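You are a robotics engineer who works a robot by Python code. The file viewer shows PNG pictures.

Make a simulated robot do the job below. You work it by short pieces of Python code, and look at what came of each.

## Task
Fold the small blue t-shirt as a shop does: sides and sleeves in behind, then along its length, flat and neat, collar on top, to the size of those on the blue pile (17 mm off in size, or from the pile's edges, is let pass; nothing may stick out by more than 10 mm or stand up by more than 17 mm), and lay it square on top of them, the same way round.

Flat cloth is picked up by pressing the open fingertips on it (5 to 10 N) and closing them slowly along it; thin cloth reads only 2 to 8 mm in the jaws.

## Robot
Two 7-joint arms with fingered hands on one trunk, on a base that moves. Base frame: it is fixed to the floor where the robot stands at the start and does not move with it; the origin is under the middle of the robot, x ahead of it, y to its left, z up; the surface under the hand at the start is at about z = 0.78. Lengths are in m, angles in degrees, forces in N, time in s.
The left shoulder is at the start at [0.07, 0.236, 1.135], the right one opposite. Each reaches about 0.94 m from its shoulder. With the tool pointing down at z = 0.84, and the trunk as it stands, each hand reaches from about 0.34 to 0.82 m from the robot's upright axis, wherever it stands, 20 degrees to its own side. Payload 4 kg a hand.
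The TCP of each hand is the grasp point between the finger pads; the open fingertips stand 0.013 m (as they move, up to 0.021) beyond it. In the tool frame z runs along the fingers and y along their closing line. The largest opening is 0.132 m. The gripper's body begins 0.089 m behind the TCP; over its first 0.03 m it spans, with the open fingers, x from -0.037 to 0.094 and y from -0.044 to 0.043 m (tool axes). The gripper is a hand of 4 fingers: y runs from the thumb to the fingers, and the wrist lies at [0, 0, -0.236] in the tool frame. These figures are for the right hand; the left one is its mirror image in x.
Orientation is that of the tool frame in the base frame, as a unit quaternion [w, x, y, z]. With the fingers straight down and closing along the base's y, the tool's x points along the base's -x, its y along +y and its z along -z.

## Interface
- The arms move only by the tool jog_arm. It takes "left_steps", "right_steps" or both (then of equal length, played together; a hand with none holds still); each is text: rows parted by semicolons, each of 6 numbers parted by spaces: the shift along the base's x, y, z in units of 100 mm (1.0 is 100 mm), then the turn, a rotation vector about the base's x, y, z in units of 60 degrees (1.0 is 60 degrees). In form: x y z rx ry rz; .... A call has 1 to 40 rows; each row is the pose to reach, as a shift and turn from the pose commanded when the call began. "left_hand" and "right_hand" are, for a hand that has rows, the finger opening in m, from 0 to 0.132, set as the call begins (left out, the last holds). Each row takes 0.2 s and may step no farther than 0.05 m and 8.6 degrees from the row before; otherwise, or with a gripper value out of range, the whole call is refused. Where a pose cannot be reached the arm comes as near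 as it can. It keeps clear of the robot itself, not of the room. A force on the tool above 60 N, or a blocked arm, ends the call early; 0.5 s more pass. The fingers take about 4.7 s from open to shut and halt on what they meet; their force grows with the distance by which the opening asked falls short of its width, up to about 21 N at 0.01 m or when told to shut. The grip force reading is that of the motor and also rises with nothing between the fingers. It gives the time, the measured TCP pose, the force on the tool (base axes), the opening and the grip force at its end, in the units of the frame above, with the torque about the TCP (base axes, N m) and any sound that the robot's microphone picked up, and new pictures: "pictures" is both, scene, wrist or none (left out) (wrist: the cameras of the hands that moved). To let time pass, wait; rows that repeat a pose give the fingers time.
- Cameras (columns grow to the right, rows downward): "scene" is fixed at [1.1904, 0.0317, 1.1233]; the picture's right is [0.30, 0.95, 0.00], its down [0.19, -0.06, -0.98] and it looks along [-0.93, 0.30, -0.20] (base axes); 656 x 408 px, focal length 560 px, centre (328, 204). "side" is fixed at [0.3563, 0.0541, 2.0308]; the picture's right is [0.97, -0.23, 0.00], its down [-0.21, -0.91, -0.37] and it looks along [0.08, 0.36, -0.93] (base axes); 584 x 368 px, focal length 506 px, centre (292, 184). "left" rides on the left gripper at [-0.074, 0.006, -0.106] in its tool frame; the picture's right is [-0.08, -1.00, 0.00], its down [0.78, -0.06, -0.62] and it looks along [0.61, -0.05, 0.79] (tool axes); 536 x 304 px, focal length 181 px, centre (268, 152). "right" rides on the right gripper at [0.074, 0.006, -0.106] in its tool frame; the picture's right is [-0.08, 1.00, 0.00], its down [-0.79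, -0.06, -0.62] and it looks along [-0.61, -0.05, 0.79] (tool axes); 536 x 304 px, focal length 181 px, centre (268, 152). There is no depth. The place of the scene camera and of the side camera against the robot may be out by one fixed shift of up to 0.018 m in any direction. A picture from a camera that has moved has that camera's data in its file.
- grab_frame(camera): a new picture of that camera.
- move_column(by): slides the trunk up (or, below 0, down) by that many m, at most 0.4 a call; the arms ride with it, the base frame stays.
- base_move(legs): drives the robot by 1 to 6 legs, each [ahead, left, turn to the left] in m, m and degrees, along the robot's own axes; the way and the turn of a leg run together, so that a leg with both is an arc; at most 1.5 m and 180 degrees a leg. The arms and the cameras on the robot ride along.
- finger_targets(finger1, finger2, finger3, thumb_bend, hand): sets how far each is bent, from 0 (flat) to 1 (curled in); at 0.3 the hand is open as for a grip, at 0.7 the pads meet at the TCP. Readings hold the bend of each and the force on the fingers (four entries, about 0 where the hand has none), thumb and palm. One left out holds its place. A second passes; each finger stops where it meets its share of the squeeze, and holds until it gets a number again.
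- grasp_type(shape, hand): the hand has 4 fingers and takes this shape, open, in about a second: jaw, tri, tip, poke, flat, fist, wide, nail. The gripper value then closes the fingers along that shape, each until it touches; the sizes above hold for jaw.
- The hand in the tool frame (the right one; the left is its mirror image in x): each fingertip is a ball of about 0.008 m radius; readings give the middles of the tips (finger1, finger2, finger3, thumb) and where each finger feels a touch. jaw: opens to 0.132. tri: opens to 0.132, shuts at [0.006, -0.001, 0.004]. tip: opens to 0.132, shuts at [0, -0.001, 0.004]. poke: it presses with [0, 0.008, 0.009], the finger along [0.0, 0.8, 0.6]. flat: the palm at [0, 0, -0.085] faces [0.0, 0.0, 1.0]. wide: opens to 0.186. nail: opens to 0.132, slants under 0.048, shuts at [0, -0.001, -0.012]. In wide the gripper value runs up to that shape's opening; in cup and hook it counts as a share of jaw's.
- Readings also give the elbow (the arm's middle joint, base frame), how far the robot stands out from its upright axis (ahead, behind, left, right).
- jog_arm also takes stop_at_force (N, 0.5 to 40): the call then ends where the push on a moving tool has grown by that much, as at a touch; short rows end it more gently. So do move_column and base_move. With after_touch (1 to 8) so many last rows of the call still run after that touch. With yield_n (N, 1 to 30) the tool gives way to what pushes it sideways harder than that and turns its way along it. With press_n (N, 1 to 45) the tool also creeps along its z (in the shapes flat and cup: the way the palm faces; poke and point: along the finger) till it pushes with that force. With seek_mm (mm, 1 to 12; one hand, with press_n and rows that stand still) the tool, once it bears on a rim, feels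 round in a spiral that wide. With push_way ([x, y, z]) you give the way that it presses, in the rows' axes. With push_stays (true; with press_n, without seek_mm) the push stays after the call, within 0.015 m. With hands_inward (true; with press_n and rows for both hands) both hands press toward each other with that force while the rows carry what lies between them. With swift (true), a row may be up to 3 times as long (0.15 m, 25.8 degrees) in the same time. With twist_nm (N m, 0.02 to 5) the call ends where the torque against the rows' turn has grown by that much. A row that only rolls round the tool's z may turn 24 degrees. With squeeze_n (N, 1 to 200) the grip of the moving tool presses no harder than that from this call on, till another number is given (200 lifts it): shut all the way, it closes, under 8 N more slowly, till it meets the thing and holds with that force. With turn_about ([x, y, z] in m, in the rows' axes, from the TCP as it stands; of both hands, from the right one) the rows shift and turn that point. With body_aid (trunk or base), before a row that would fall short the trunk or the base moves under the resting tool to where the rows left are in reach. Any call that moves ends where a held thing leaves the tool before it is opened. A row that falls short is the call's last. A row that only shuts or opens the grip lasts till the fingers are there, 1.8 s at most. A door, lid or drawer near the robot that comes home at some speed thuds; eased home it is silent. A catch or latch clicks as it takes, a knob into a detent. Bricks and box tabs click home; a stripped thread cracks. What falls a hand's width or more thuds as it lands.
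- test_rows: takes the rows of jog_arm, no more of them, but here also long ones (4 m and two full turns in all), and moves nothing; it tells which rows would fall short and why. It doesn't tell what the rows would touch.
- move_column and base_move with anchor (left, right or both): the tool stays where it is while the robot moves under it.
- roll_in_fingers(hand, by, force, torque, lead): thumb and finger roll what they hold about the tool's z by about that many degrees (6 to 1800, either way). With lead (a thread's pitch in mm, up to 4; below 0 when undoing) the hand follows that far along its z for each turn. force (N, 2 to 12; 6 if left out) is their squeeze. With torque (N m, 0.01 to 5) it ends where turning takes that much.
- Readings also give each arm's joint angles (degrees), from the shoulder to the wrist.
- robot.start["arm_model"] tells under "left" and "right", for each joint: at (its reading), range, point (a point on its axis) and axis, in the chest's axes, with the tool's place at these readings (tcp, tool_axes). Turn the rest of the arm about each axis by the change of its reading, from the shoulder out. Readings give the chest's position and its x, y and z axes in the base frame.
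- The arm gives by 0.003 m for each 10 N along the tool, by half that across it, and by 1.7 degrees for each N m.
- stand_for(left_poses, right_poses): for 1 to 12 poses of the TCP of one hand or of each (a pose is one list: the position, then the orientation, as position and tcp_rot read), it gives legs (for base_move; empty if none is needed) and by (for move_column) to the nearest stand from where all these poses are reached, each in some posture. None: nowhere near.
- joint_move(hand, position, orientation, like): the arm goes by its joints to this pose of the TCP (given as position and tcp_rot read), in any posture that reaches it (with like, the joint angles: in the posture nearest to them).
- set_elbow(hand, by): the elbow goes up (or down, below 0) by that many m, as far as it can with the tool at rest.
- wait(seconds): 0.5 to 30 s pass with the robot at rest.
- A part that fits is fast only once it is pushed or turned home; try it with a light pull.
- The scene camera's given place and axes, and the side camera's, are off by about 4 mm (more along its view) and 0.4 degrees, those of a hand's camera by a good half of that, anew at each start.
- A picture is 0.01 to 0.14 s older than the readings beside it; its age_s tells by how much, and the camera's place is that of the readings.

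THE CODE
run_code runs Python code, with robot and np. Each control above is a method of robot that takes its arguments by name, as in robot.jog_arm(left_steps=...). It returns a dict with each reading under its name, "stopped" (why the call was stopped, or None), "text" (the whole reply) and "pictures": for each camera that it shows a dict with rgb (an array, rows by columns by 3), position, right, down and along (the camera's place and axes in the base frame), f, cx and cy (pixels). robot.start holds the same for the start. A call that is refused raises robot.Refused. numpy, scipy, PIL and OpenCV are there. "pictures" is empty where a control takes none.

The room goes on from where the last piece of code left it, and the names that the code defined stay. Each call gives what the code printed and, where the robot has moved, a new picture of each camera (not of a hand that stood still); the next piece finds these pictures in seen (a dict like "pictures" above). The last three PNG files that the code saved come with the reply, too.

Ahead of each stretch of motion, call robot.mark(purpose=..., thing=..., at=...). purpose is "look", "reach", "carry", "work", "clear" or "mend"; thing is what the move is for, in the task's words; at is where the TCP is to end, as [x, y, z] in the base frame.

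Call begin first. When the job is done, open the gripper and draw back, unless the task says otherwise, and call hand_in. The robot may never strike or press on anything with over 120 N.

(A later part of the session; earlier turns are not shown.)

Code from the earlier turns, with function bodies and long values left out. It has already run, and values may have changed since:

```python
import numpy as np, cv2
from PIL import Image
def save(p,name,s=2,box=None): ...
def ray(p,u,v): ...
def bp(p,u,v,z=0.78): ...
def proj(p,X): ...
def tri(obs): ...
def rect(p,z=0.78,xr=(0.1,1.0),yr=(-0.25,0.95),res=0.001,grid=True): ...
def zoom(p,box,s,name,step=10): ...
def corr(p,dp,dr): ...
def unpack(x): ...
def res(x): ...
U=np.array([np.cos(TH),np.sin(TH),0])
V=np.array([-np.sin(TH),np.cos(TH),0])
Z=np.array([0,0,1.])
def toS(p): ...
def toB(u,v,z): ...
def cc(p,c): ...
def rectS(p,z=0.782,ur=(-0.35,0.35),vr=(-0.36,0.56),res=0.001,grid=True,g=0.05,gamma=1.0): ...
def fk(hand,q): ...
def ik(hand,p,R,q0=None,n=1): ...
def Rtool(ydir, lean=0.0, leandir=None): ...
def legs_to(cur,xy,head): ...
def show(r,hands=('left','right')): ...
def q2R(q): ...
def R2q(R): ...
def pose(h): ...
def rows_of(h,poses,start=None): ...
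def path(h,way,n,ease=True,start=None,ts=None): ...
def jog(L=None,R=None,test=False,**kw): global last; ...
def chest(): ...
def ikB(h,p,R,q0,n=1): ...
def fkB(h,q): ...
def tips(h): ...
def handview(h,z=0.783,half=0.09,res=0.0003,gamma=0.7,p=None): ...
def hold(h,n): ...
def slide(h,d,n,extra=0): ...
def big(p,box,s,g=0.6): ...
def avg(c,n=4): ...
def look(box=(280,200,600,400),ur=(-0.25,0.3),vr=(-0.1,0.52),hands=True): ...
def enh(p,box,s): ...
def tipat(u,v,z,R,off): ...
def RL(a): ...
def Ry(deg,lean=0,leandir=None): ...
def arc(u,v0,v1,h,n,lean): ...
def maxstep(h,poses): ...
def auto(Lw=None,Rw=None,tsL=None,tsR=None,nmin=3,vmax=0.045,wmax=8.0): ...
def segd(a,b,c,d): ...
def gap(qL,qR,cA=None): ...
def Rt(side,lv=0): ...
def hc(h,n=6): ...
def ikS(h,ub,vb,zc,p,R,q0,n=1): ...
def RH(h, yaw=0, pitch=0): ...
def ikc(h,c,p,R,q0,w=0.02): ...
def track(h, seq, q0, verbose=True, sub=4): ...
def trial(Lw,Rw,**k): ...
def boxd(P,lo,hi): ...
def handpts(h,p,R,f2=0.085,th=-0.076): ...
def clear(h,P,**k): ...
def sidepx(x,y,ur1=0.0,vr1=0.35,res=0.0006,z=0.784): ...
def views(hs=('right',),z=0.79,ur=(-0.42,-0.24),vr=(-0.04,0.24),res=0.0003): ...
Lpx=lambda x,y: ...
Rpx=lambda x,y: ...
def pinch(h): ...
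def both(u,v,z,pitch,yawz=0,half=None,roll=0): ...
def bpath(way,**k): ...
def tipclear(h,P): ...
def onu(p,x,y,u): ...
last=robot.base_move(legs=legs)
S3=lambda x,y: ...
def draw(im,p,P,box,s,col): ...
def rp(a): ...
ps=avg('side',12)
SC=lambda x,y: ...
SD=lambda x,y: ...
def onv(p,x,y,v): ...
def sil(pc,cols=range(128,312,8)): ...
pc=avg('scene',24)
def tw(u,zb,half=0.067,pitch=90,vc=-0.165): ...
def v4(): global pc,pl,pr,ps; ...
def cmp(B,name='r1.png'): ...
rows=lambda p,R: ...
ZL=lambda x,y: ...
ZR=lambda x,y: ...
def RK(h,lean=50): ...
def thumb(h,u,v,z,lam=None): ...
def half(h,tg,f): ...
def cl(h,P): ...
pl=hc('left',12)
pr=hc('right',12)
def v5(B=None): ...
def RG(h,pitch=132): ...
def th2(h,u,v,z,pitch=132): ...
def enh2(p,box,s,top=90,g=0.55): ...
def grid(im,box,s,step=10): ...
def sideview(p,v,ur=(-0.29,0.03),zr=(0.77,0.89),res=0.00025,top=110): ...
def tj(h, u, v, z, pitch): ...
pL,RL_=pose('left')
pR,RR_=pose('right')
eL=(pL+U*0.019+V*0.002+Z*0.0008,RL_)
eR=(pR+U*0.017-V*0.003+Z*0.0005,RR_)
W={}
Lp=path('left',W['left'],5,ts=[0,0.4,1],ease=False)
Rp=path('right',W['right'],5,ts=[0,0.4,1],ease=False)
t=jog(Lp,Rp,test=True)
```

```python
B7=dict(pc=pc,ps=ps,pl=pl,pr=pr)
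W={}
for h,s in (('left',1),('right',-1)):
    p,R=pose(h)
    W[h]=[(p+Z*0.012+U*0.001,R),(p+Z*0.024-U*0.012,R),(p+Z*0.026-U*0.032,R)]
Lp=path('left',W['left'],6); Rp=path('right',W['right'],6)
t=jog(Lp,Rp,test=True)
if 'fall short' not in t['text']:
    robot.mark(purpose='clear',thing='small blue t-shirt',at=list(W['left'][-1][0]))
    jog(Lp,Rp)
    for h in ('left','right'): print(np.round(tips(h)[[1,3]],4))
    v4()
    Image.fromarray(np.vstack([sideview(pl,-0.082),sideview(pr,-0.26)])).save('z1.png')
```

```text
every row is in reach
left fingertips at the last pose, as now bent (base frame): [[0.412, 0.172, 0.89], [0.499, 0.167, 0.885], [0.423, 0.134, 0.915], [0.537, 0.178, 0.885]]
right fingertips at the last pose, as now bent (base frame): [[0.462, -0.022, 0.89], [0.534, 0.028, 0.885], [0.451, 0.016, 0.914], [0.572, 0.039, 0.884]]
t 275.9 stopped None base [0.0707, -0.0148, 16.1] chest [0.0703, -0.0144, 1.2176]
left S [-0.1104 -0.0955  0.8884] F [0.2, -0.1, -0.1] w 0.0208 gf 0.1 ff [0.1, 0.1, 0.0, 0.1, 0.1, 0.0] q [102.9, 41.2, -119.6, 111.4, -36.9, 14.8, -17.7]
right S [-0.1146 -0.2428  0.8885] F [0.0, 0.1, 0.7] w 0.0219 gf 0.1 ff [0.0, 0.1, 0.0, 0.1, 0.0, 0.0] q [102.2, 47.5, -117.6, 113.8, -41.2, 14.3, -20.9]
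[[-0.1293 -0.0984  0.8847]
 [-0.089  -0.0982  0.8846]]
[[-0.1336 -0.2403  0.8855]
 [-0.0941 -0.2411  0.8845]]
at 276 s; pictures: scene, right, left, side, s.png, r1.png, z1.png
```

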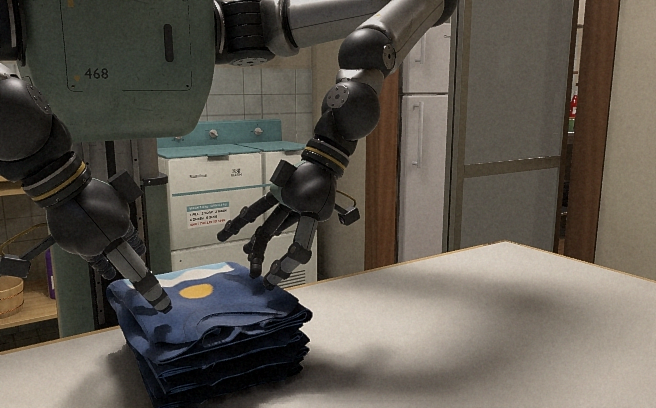

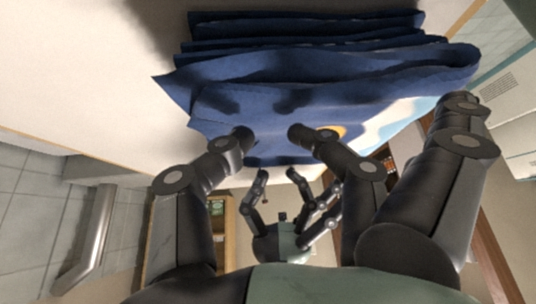

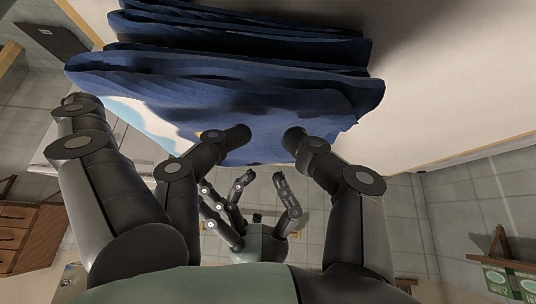

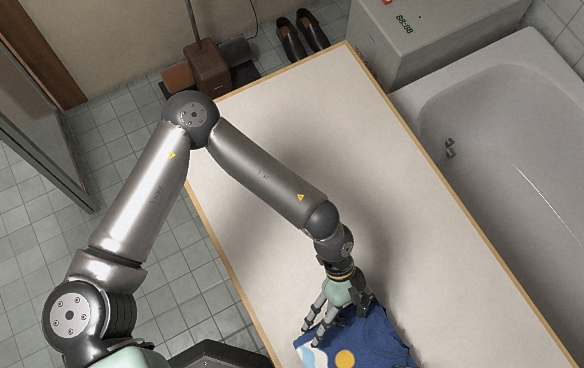

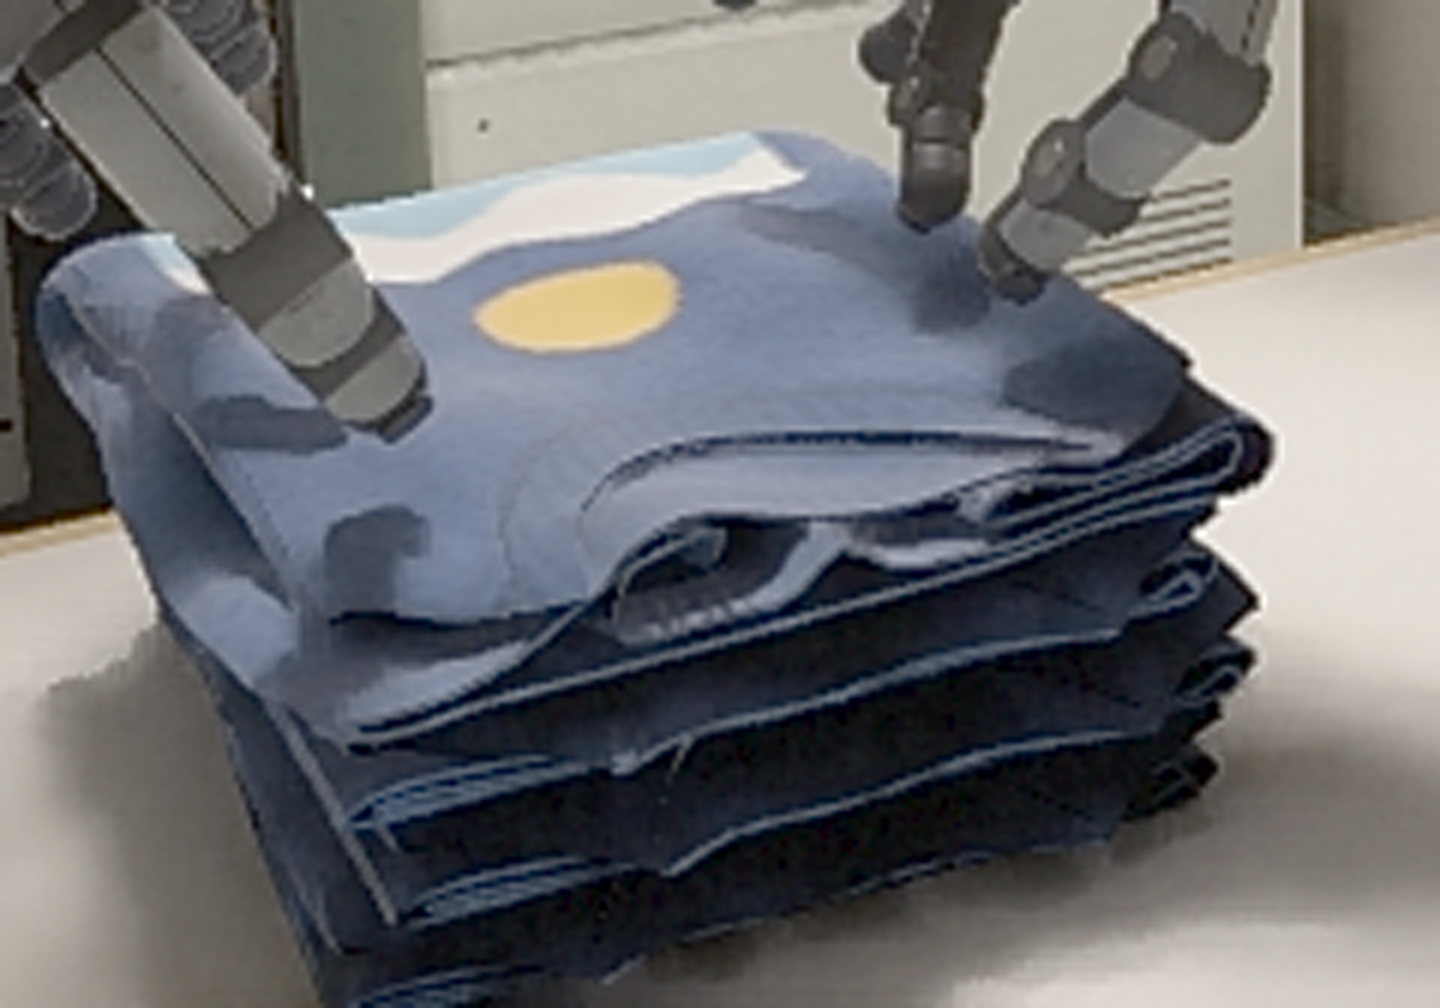

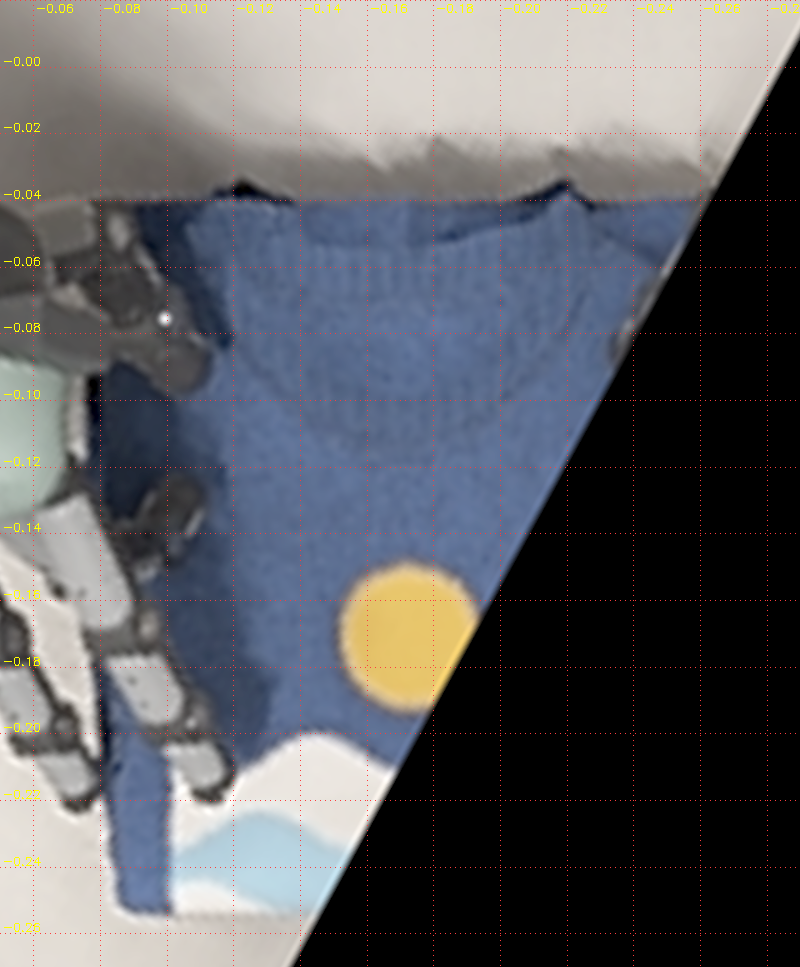

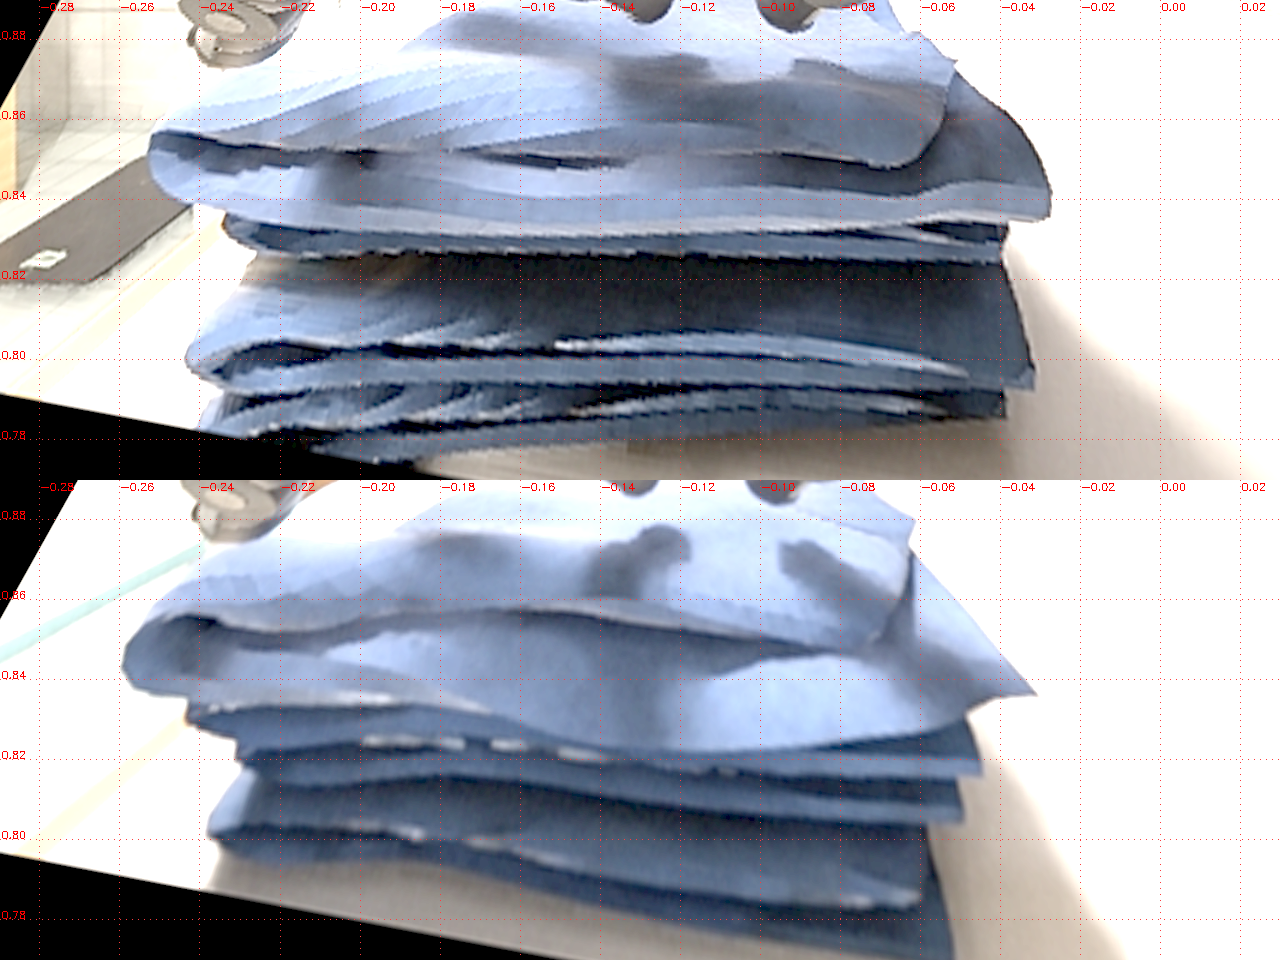

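```python
print('cams',toS(np.array(pc['position'])),toS(np.array(pr['position'])),toS(np.array(pl['position'])),toS(np.array(ps['position'])))
pc=avg('scene',30)
Image.fromarray(big(pc,(100,270,180,390),10,0.5)).save('s.png')
Image.fromarray(np.vstack([big(pr,(140,0,500,150),4,0.5),big(B7['pr'],(176,0,536,150),4,0.5)])).save('z1.png')
```

```text
cams [ 0.49604733 -0.4088623   1.11800548] [-0.11727896 -0.36098622  0.9393    ] [-0.11407591  0.02328346  0.9394    ] [-0.29908219 -0.16166403  2.02759553]
at 276 s; pictures: s.png, z1.png
```

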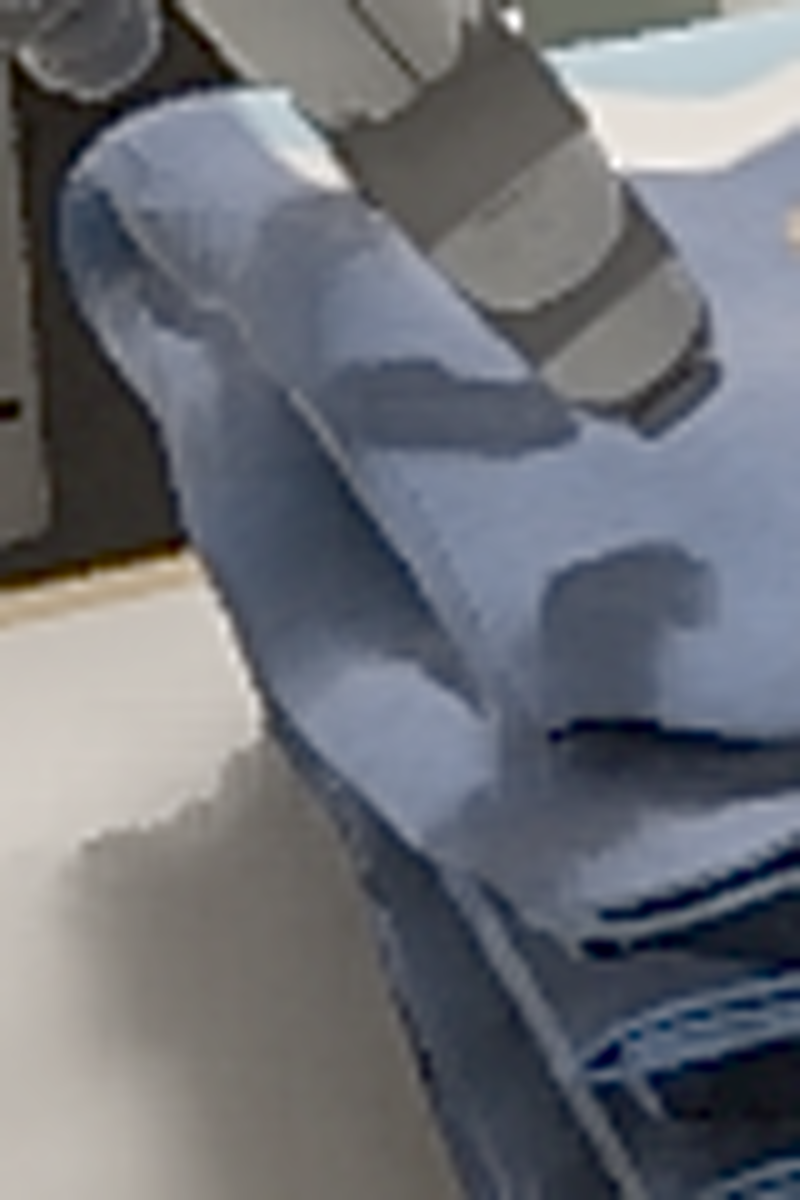

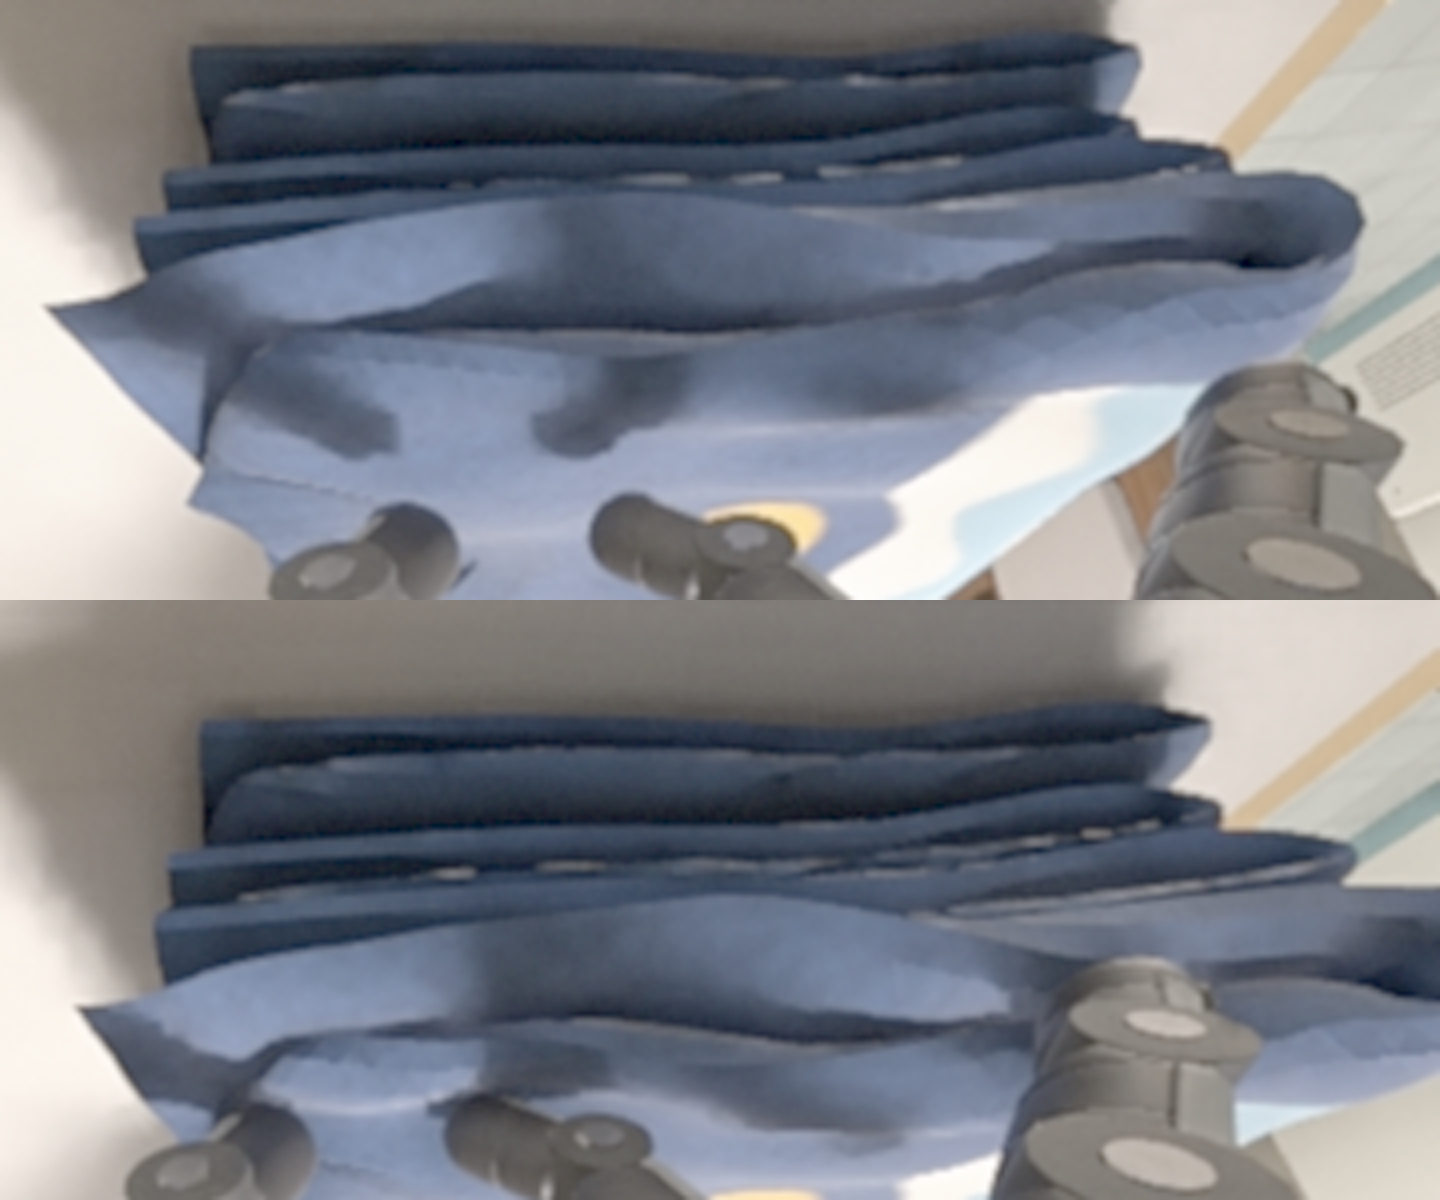

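```python
def curve3(pA,ptsA,pB,ptsB,n=400):
    # for each point of B's outline, find the point of A's outline whose ray meets it
    A=np.array(ptsA,float); s=np.r_[0,np.cumsum(np.linalg.norm(np.diff(A,axis=0),axis=1))]; si=np.linspace(0,s[-1],n)
    Ai=np.c_[np.interp(si,s,A[:,0]),np.interp(si,s,A[:,1])]
    out=[]
    for b in ptsB:
        best=None
        for a in Ai:
            X,e=tri([(pA,*a),(pB,*b)]); er=np.abs(e[0]).sum()+np.abs(e[1]).sum()
            if best is None or er<best[0]: best=(er,toS(X))
        out.append(np.r_[best[1],best[0]])
    return np.round(out,4)
sc=lambda L:[(100+x/10,270+y/10) for x,y in L]
rc=lambda L:[(140+x/4,y/4) for x,y in L]
print(curve3(pc,sc([(62,230),(90,330),(160,420),(185,530),(230,610),(275,690),(330,760),(420,850),(480,880),(580,945)]),pr,rc([(50,308),(120,295),(170,262),(280,235),(400,212),(520,198),(630,192),(750,200),(880,207),(1100,182),(1290,173),(1362,225)]),150))
print(curve3(pc,sc([(90,190),(110,200),(160,270),(240,320),(300,400),(380,530),(450,640),(490,710),(550,735)]),pr,rc([(1350,255),(1200,265),(1000,290),(850,320),(700,335),(500,330),(300,332),(250,352)]),150))
# pile's top shirt: right far corner; packet's hem corner, neck point
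for nm,a,b in (('pile corner',(100+578/10,270+1075/10),(140+137/4,218/4)),('hem corner',(100+580/10,270+945/10),(140+48/4,308/4))):
    X,e=tri([(pc,*a),(pr,*b)]); print(nm,toS(X).round(4),e)
```

```text
[[-0.0452 -0.2766  0.8534  0.9   ]
 [-0.055  -0.2752  0.8506  0.    ]
 [-0.0616 -0.2729  0.8441  4.6   ]
 [-0.078  -0.2692  0.8368  4.    ]
 [-0.0973 -0.2636  0.8272  1.7   ]
 [-0.119  -0.2664  0.8294  0.    ]
 [-0.1374 -0.2692  0.8343  0.1   ]
 [-0.156  -0.2706  0.8404  0.2   ]
 [-0.1763 -0.2697  0.8442  0.3   ]
 [-0.2191 -0.2617  0.8354  0.2   ]
 [-0.2467 -0.264   0.8403  0.4   ]
 [-0.2511 -0.2653  0.853   2.    ]]
[[-0.2553 -0.2587  0.854   0.    ]
 [-0.232  -0.2583  0.8525  0.    ]
 [-0.204  -0.2516  0.8476  0.    ]
 [-0.1743 -0.2555  0.8539  0.    ]
 [-0.1476 -0.2577  0.8557  0.2   ]
 [-0.1133 -0.2565  0.849   0.    ]
 [-0.0787 -0.2602  0.8497  4.3   ]
 [-0.0706 -0.262   0.8538  2.7   ]]
pile corner [-0.0478 -0.2625  0.8215] [array([-1.1,  1.3]), array([1. , 2.3])]
hem corner [-0.0352 -0.2645  0.8425] [array([-0.8,  1.1]), array([1. , 1.9])]
at 276 s; pictures: none, as the robot has not moved
```

```python
B8=dict(pc=pc,ps=ps,pl=pl,pr=pr)
a=tw(-0.116,0.866,half=0.069,pitch=92.5,vc=-0.1695)
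e=tw(-0.116,0.8515,half=0.069,pitch=92.5,vc=-0.1695)
f=tw(-0.106,0.8515,half=0.0695,pitch=92.5,vc=-0.170)
e[1]=(e[1][0]-Z*0.0007,e[1][1]); f[1]=(f[1][0]-Z*0.0007,f[1][1])
for (p,R),h in zip(e,('left','right')): print(np.round([toS(p+R@np.array(t)) for t in last[h+'_fingertips']],4))
Lp=path('left',[a[0],e[0]],5,ts=[0,0.4,1])+path('left',[f[0]],4,start=e[0]); Rp=path('right',[a[1],e[1]],5,ts=[0,0.4,1])+path('right',[f[1]],4,start=e[1])
t=jog(Lp,Rp,test=True)
if 'fall short' not in t['text']:
    robot.mark(purpose='work',thing='small blue t-shirt',at=list(f[0][0]))
    jog(Lp,Rp,stop_at_force=7)
    for h in ('left','right'): print(np.round(tips(h),4))
    v4()
```

```text
[[-0.219  -0.0727  0.8652]
 [-0.1362 -0.1007  0.8597]
 [-0.2185 -0.1112  0.8905]
 [-0.0958 -0.1003  0.8593]]
[[-0.219  -0.2666  0.8647]
 [-0.1357 -0.2381  0.8595]
 [-0.2185 -0.2274  0.889 ]
 [-0.0963 -0.2389  0.8581]]
every row is in reach
left fingertips at the last pose, as now bent (base frame): [[0.415, 0.17, 0.866], [0.503, 0.165, 0.86], [0.427, 0.133, 0.89], [0.541, 0.177, 0.859]]
right fingertips at the last pose, as now bent (base frame): [[0.469, -0.018, 0.865], [0.541, 0.032, 0.859], [0.458, 0.019, 0.889], [0.579, 0.042, 0.858]]
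t 278.4 stopped None base [0.0706, -0.0148, 16.1] chest [0.0694, -0.0143, 1.218]
left S [-0.1091 -0.0983  0.8642] F [-2.4, -0.4, 3.9] w 0.0219 gf 0.0 ff [0.0, 0.0, 0.0, 0.1, 0.0, 0.1] q [99.8, 39.5, -120.0, 108.8, -35.9, 14.1, -19.3]
right S [-0.1081 -0.2422  0.8629] F [-2.2, -0.5, 2.9] w 0.0216 gf 0.1 ff [0.1, 0.0, 0.1, 0.1, 0.0, 0.0] q [98.6, 46.0, -118.1, 110.1, -39.5, 14.3, -23.3]
[[-0.2119 -0.0722  0.866 ]
 [-0.1289 -0.1024  0.86  ]
 [-0.2105 -0.1113  0.8915]
 [-0.0898 -0.1005  0.8604]]
[[-0.2104 -0.2683  0.8652]
 [-0.1297 -0.2384  0.8581]
 [-0.21   -0.2291  0.8894]
 [-0.088  -0.2401  0.8597]]
at 279 s; pictures: scene, right, left, side, s.png, r1.png, z1.png
```

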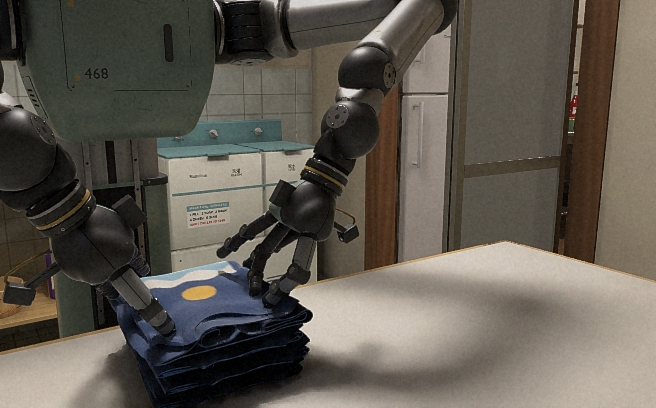

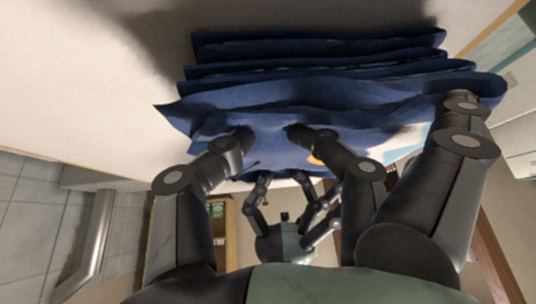

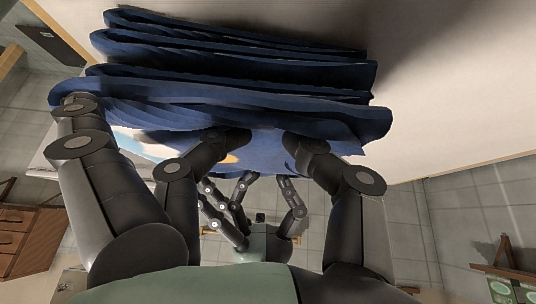

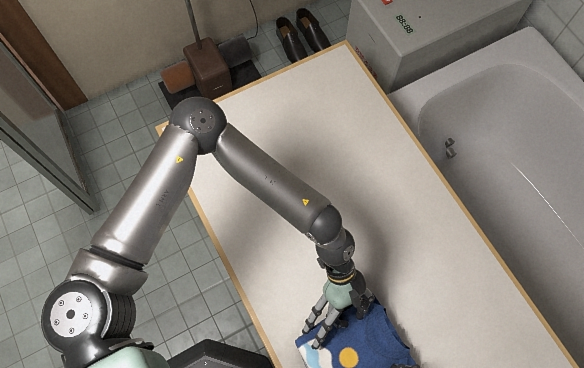

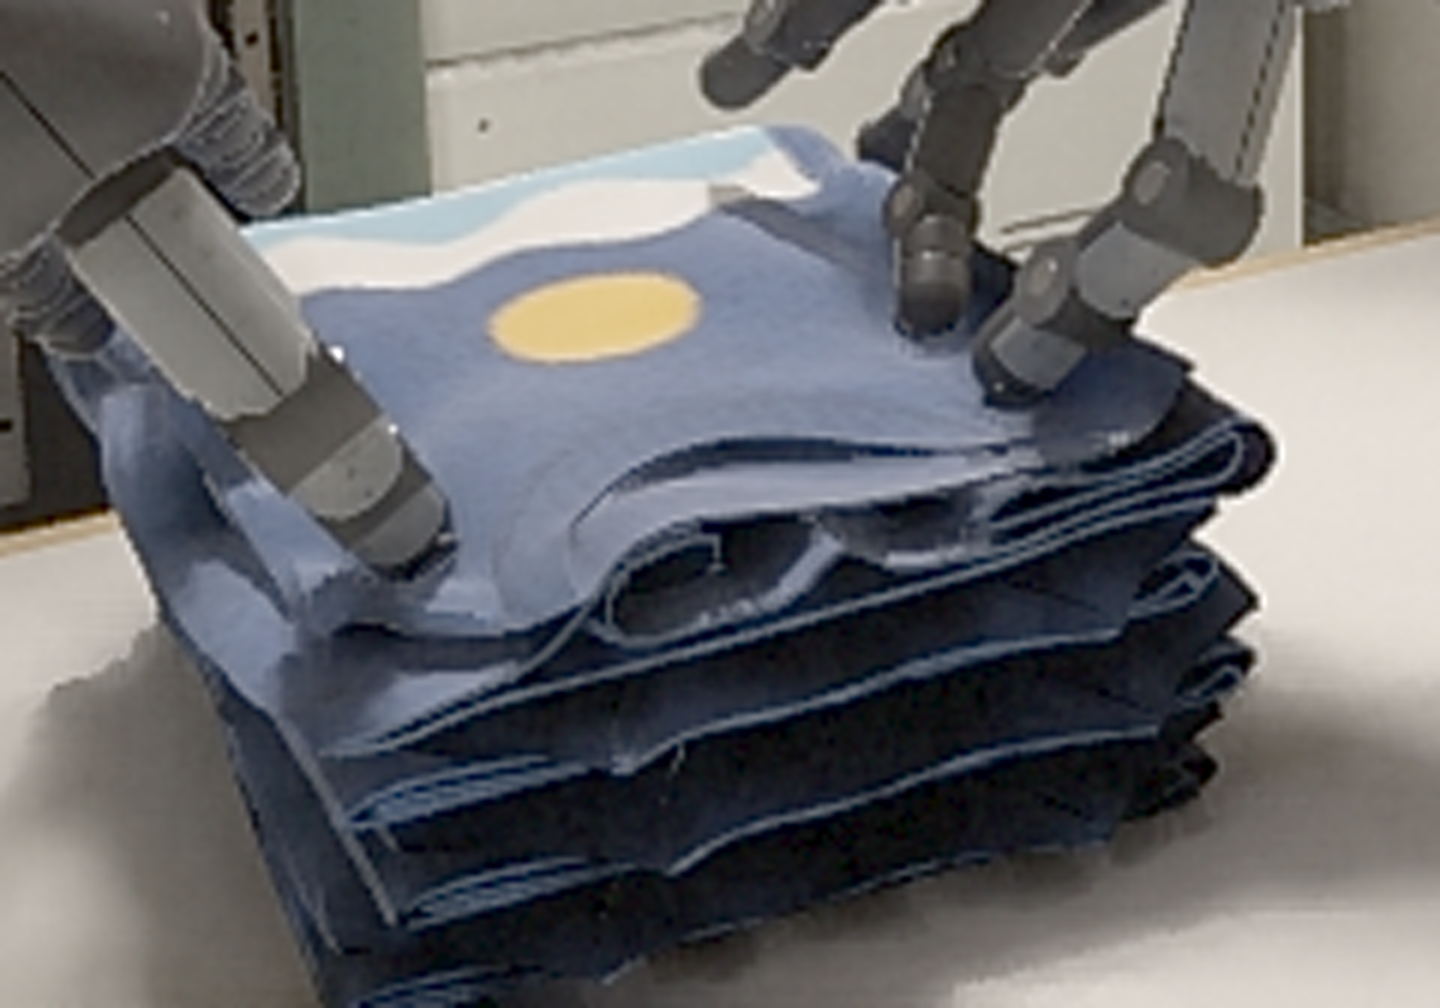

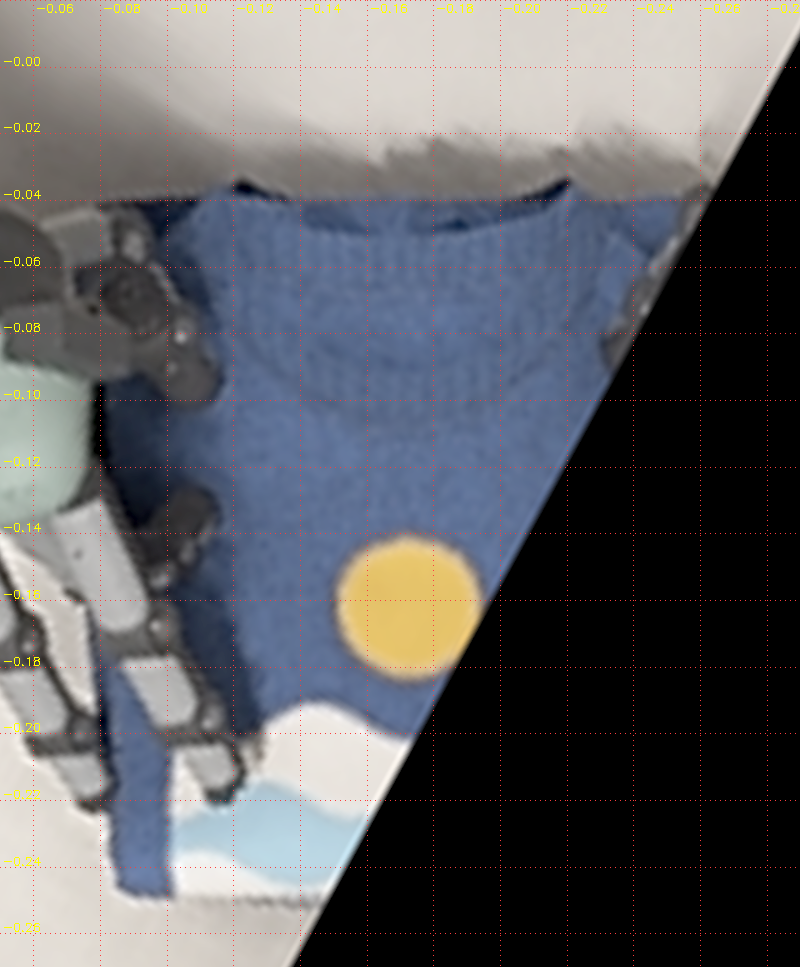

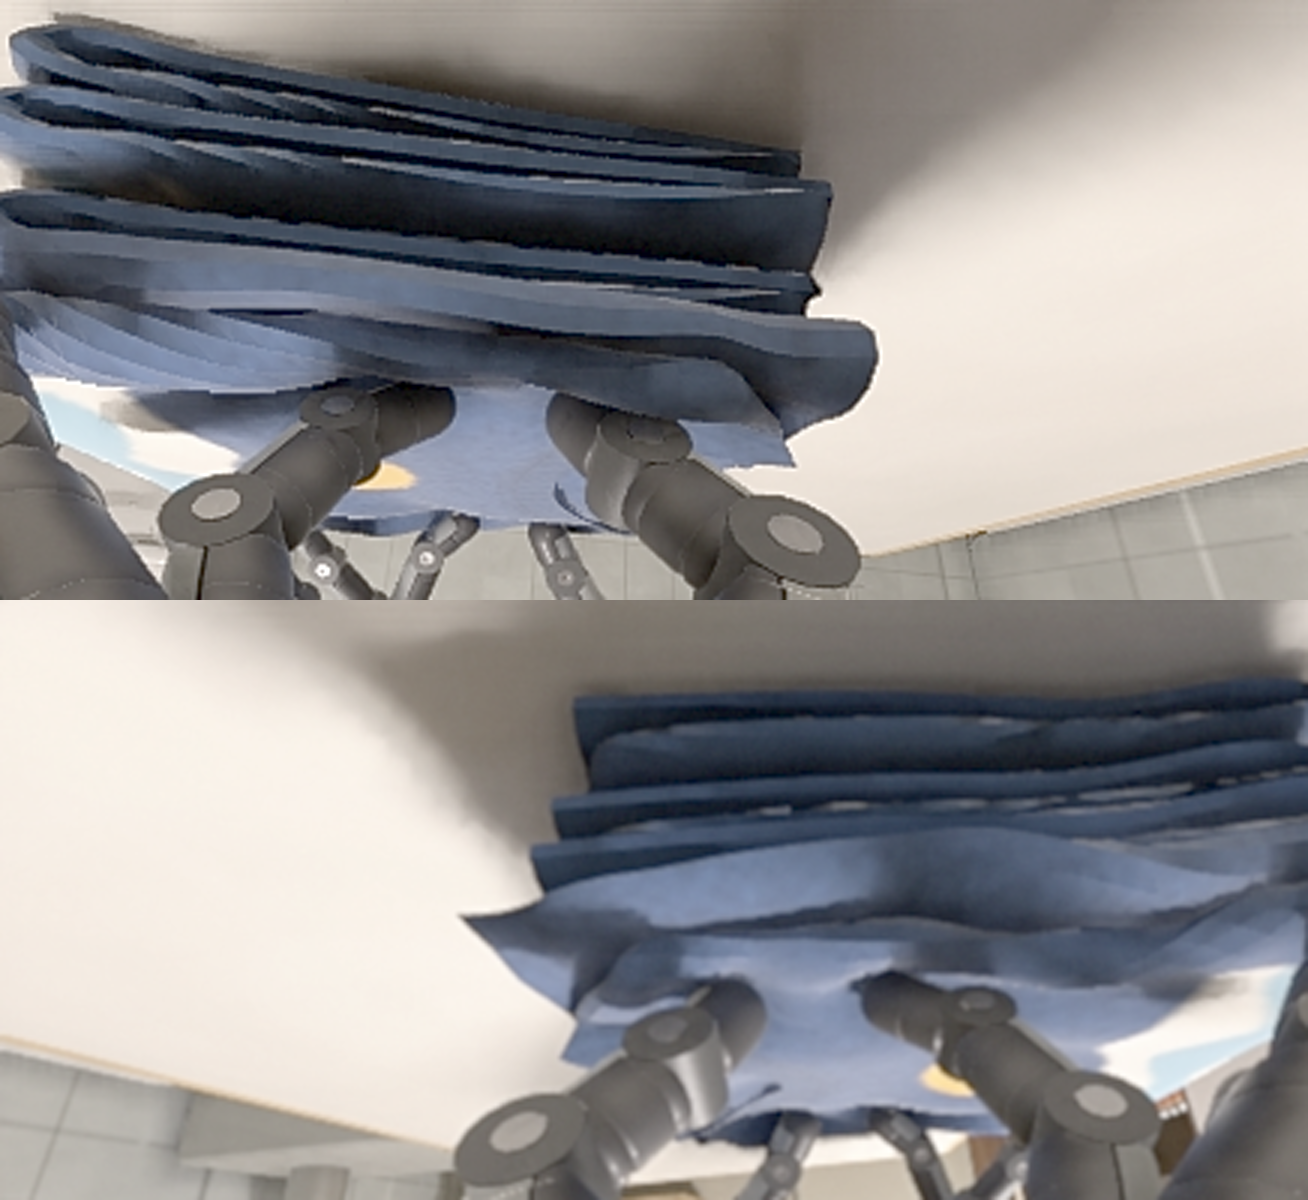

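```python
B9=dict(pc=pc,ps=ps,pl=pl,pr=pr)
W={}
for h,s in (('left',1),('right',-1)):
    p,R=pose(h)
    W[h]=[(p+Z*0.012+U*0.0015,R),(p+Z*0.028+V*s*0.015-U*0.004,rp(2)@R),(p+Z*0.030+V*s*0.055-U*0.018,rp(3)@R)]
Lp=path('left',W['left'],8); Rp=path('right',W['right'],8)
t=jog(Lp,Rp,test=True)
if 'fall short' not in t['text']:
    robot.mark(purpose='clear',thing='small blue t-shirt',at=list(W['left'][-1][0]))
    jog(Lp,Rp)
    for h in ('left','right'): print(np.round(tips(h)[[1,3]],4))
    v4()
    Image.fromarray(np.vstack([big(pl,(40,20,420,220),4,0.5),big(pr,(130,20,510,220),4,0.5)])).save('z1.png')
```

```text
every row is in reach
left fingertips at the last pose, as now bent (base frame): [[0.382, 0.218, 0.901], [0.47, 0.213, 0.891], [0.396, 0.181, 0.925], [0.508, 0.225, 0.889]]
right fingertips at the last pose, as now bent (base frame): [[0.467, -0.076, 0.9], [0.538, -0.026, 0.89], [0.457, -0.038, 0.924], [0.576, -0.017, 0.888]]
t 281.1 stopped None base [0.0706, -0.0148, 16.1] chest [0.0702, -0.0144, 1.217]
left S [-0.1259 -0.0429  0.8935] F [-0.1, -0.1, 0.1] w 0.0235 gf 0.0 ff [0.0, 0.0, 0.0, 0.0, 0.0, 0.1] q [105.4, 48.3, -121.7, 112.8, -40.2, 20.6, -21.5]
right S [-0.1248 -0.2974  0.8928] F [-0.4, 0.2, -0.1] w 0.0232 gf 0.1 ff [0.0, 0.0, 0.0, 0.0, 0.0, 0.0] q [105.1, 54.0, -120.5, 112.8, -44.4, 21.9, -26.2]
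[[-0.1459 -0.0457  0.8909]
 [-0.1053 -0.0445  0.8887]]
[[-0.1437 -0.2947  0.8902]
 [-0.1039 -0.2959  0.888 ]]
at 281 s; pictures: scene, right, left, side, s.png, r1.png, z1.png
```

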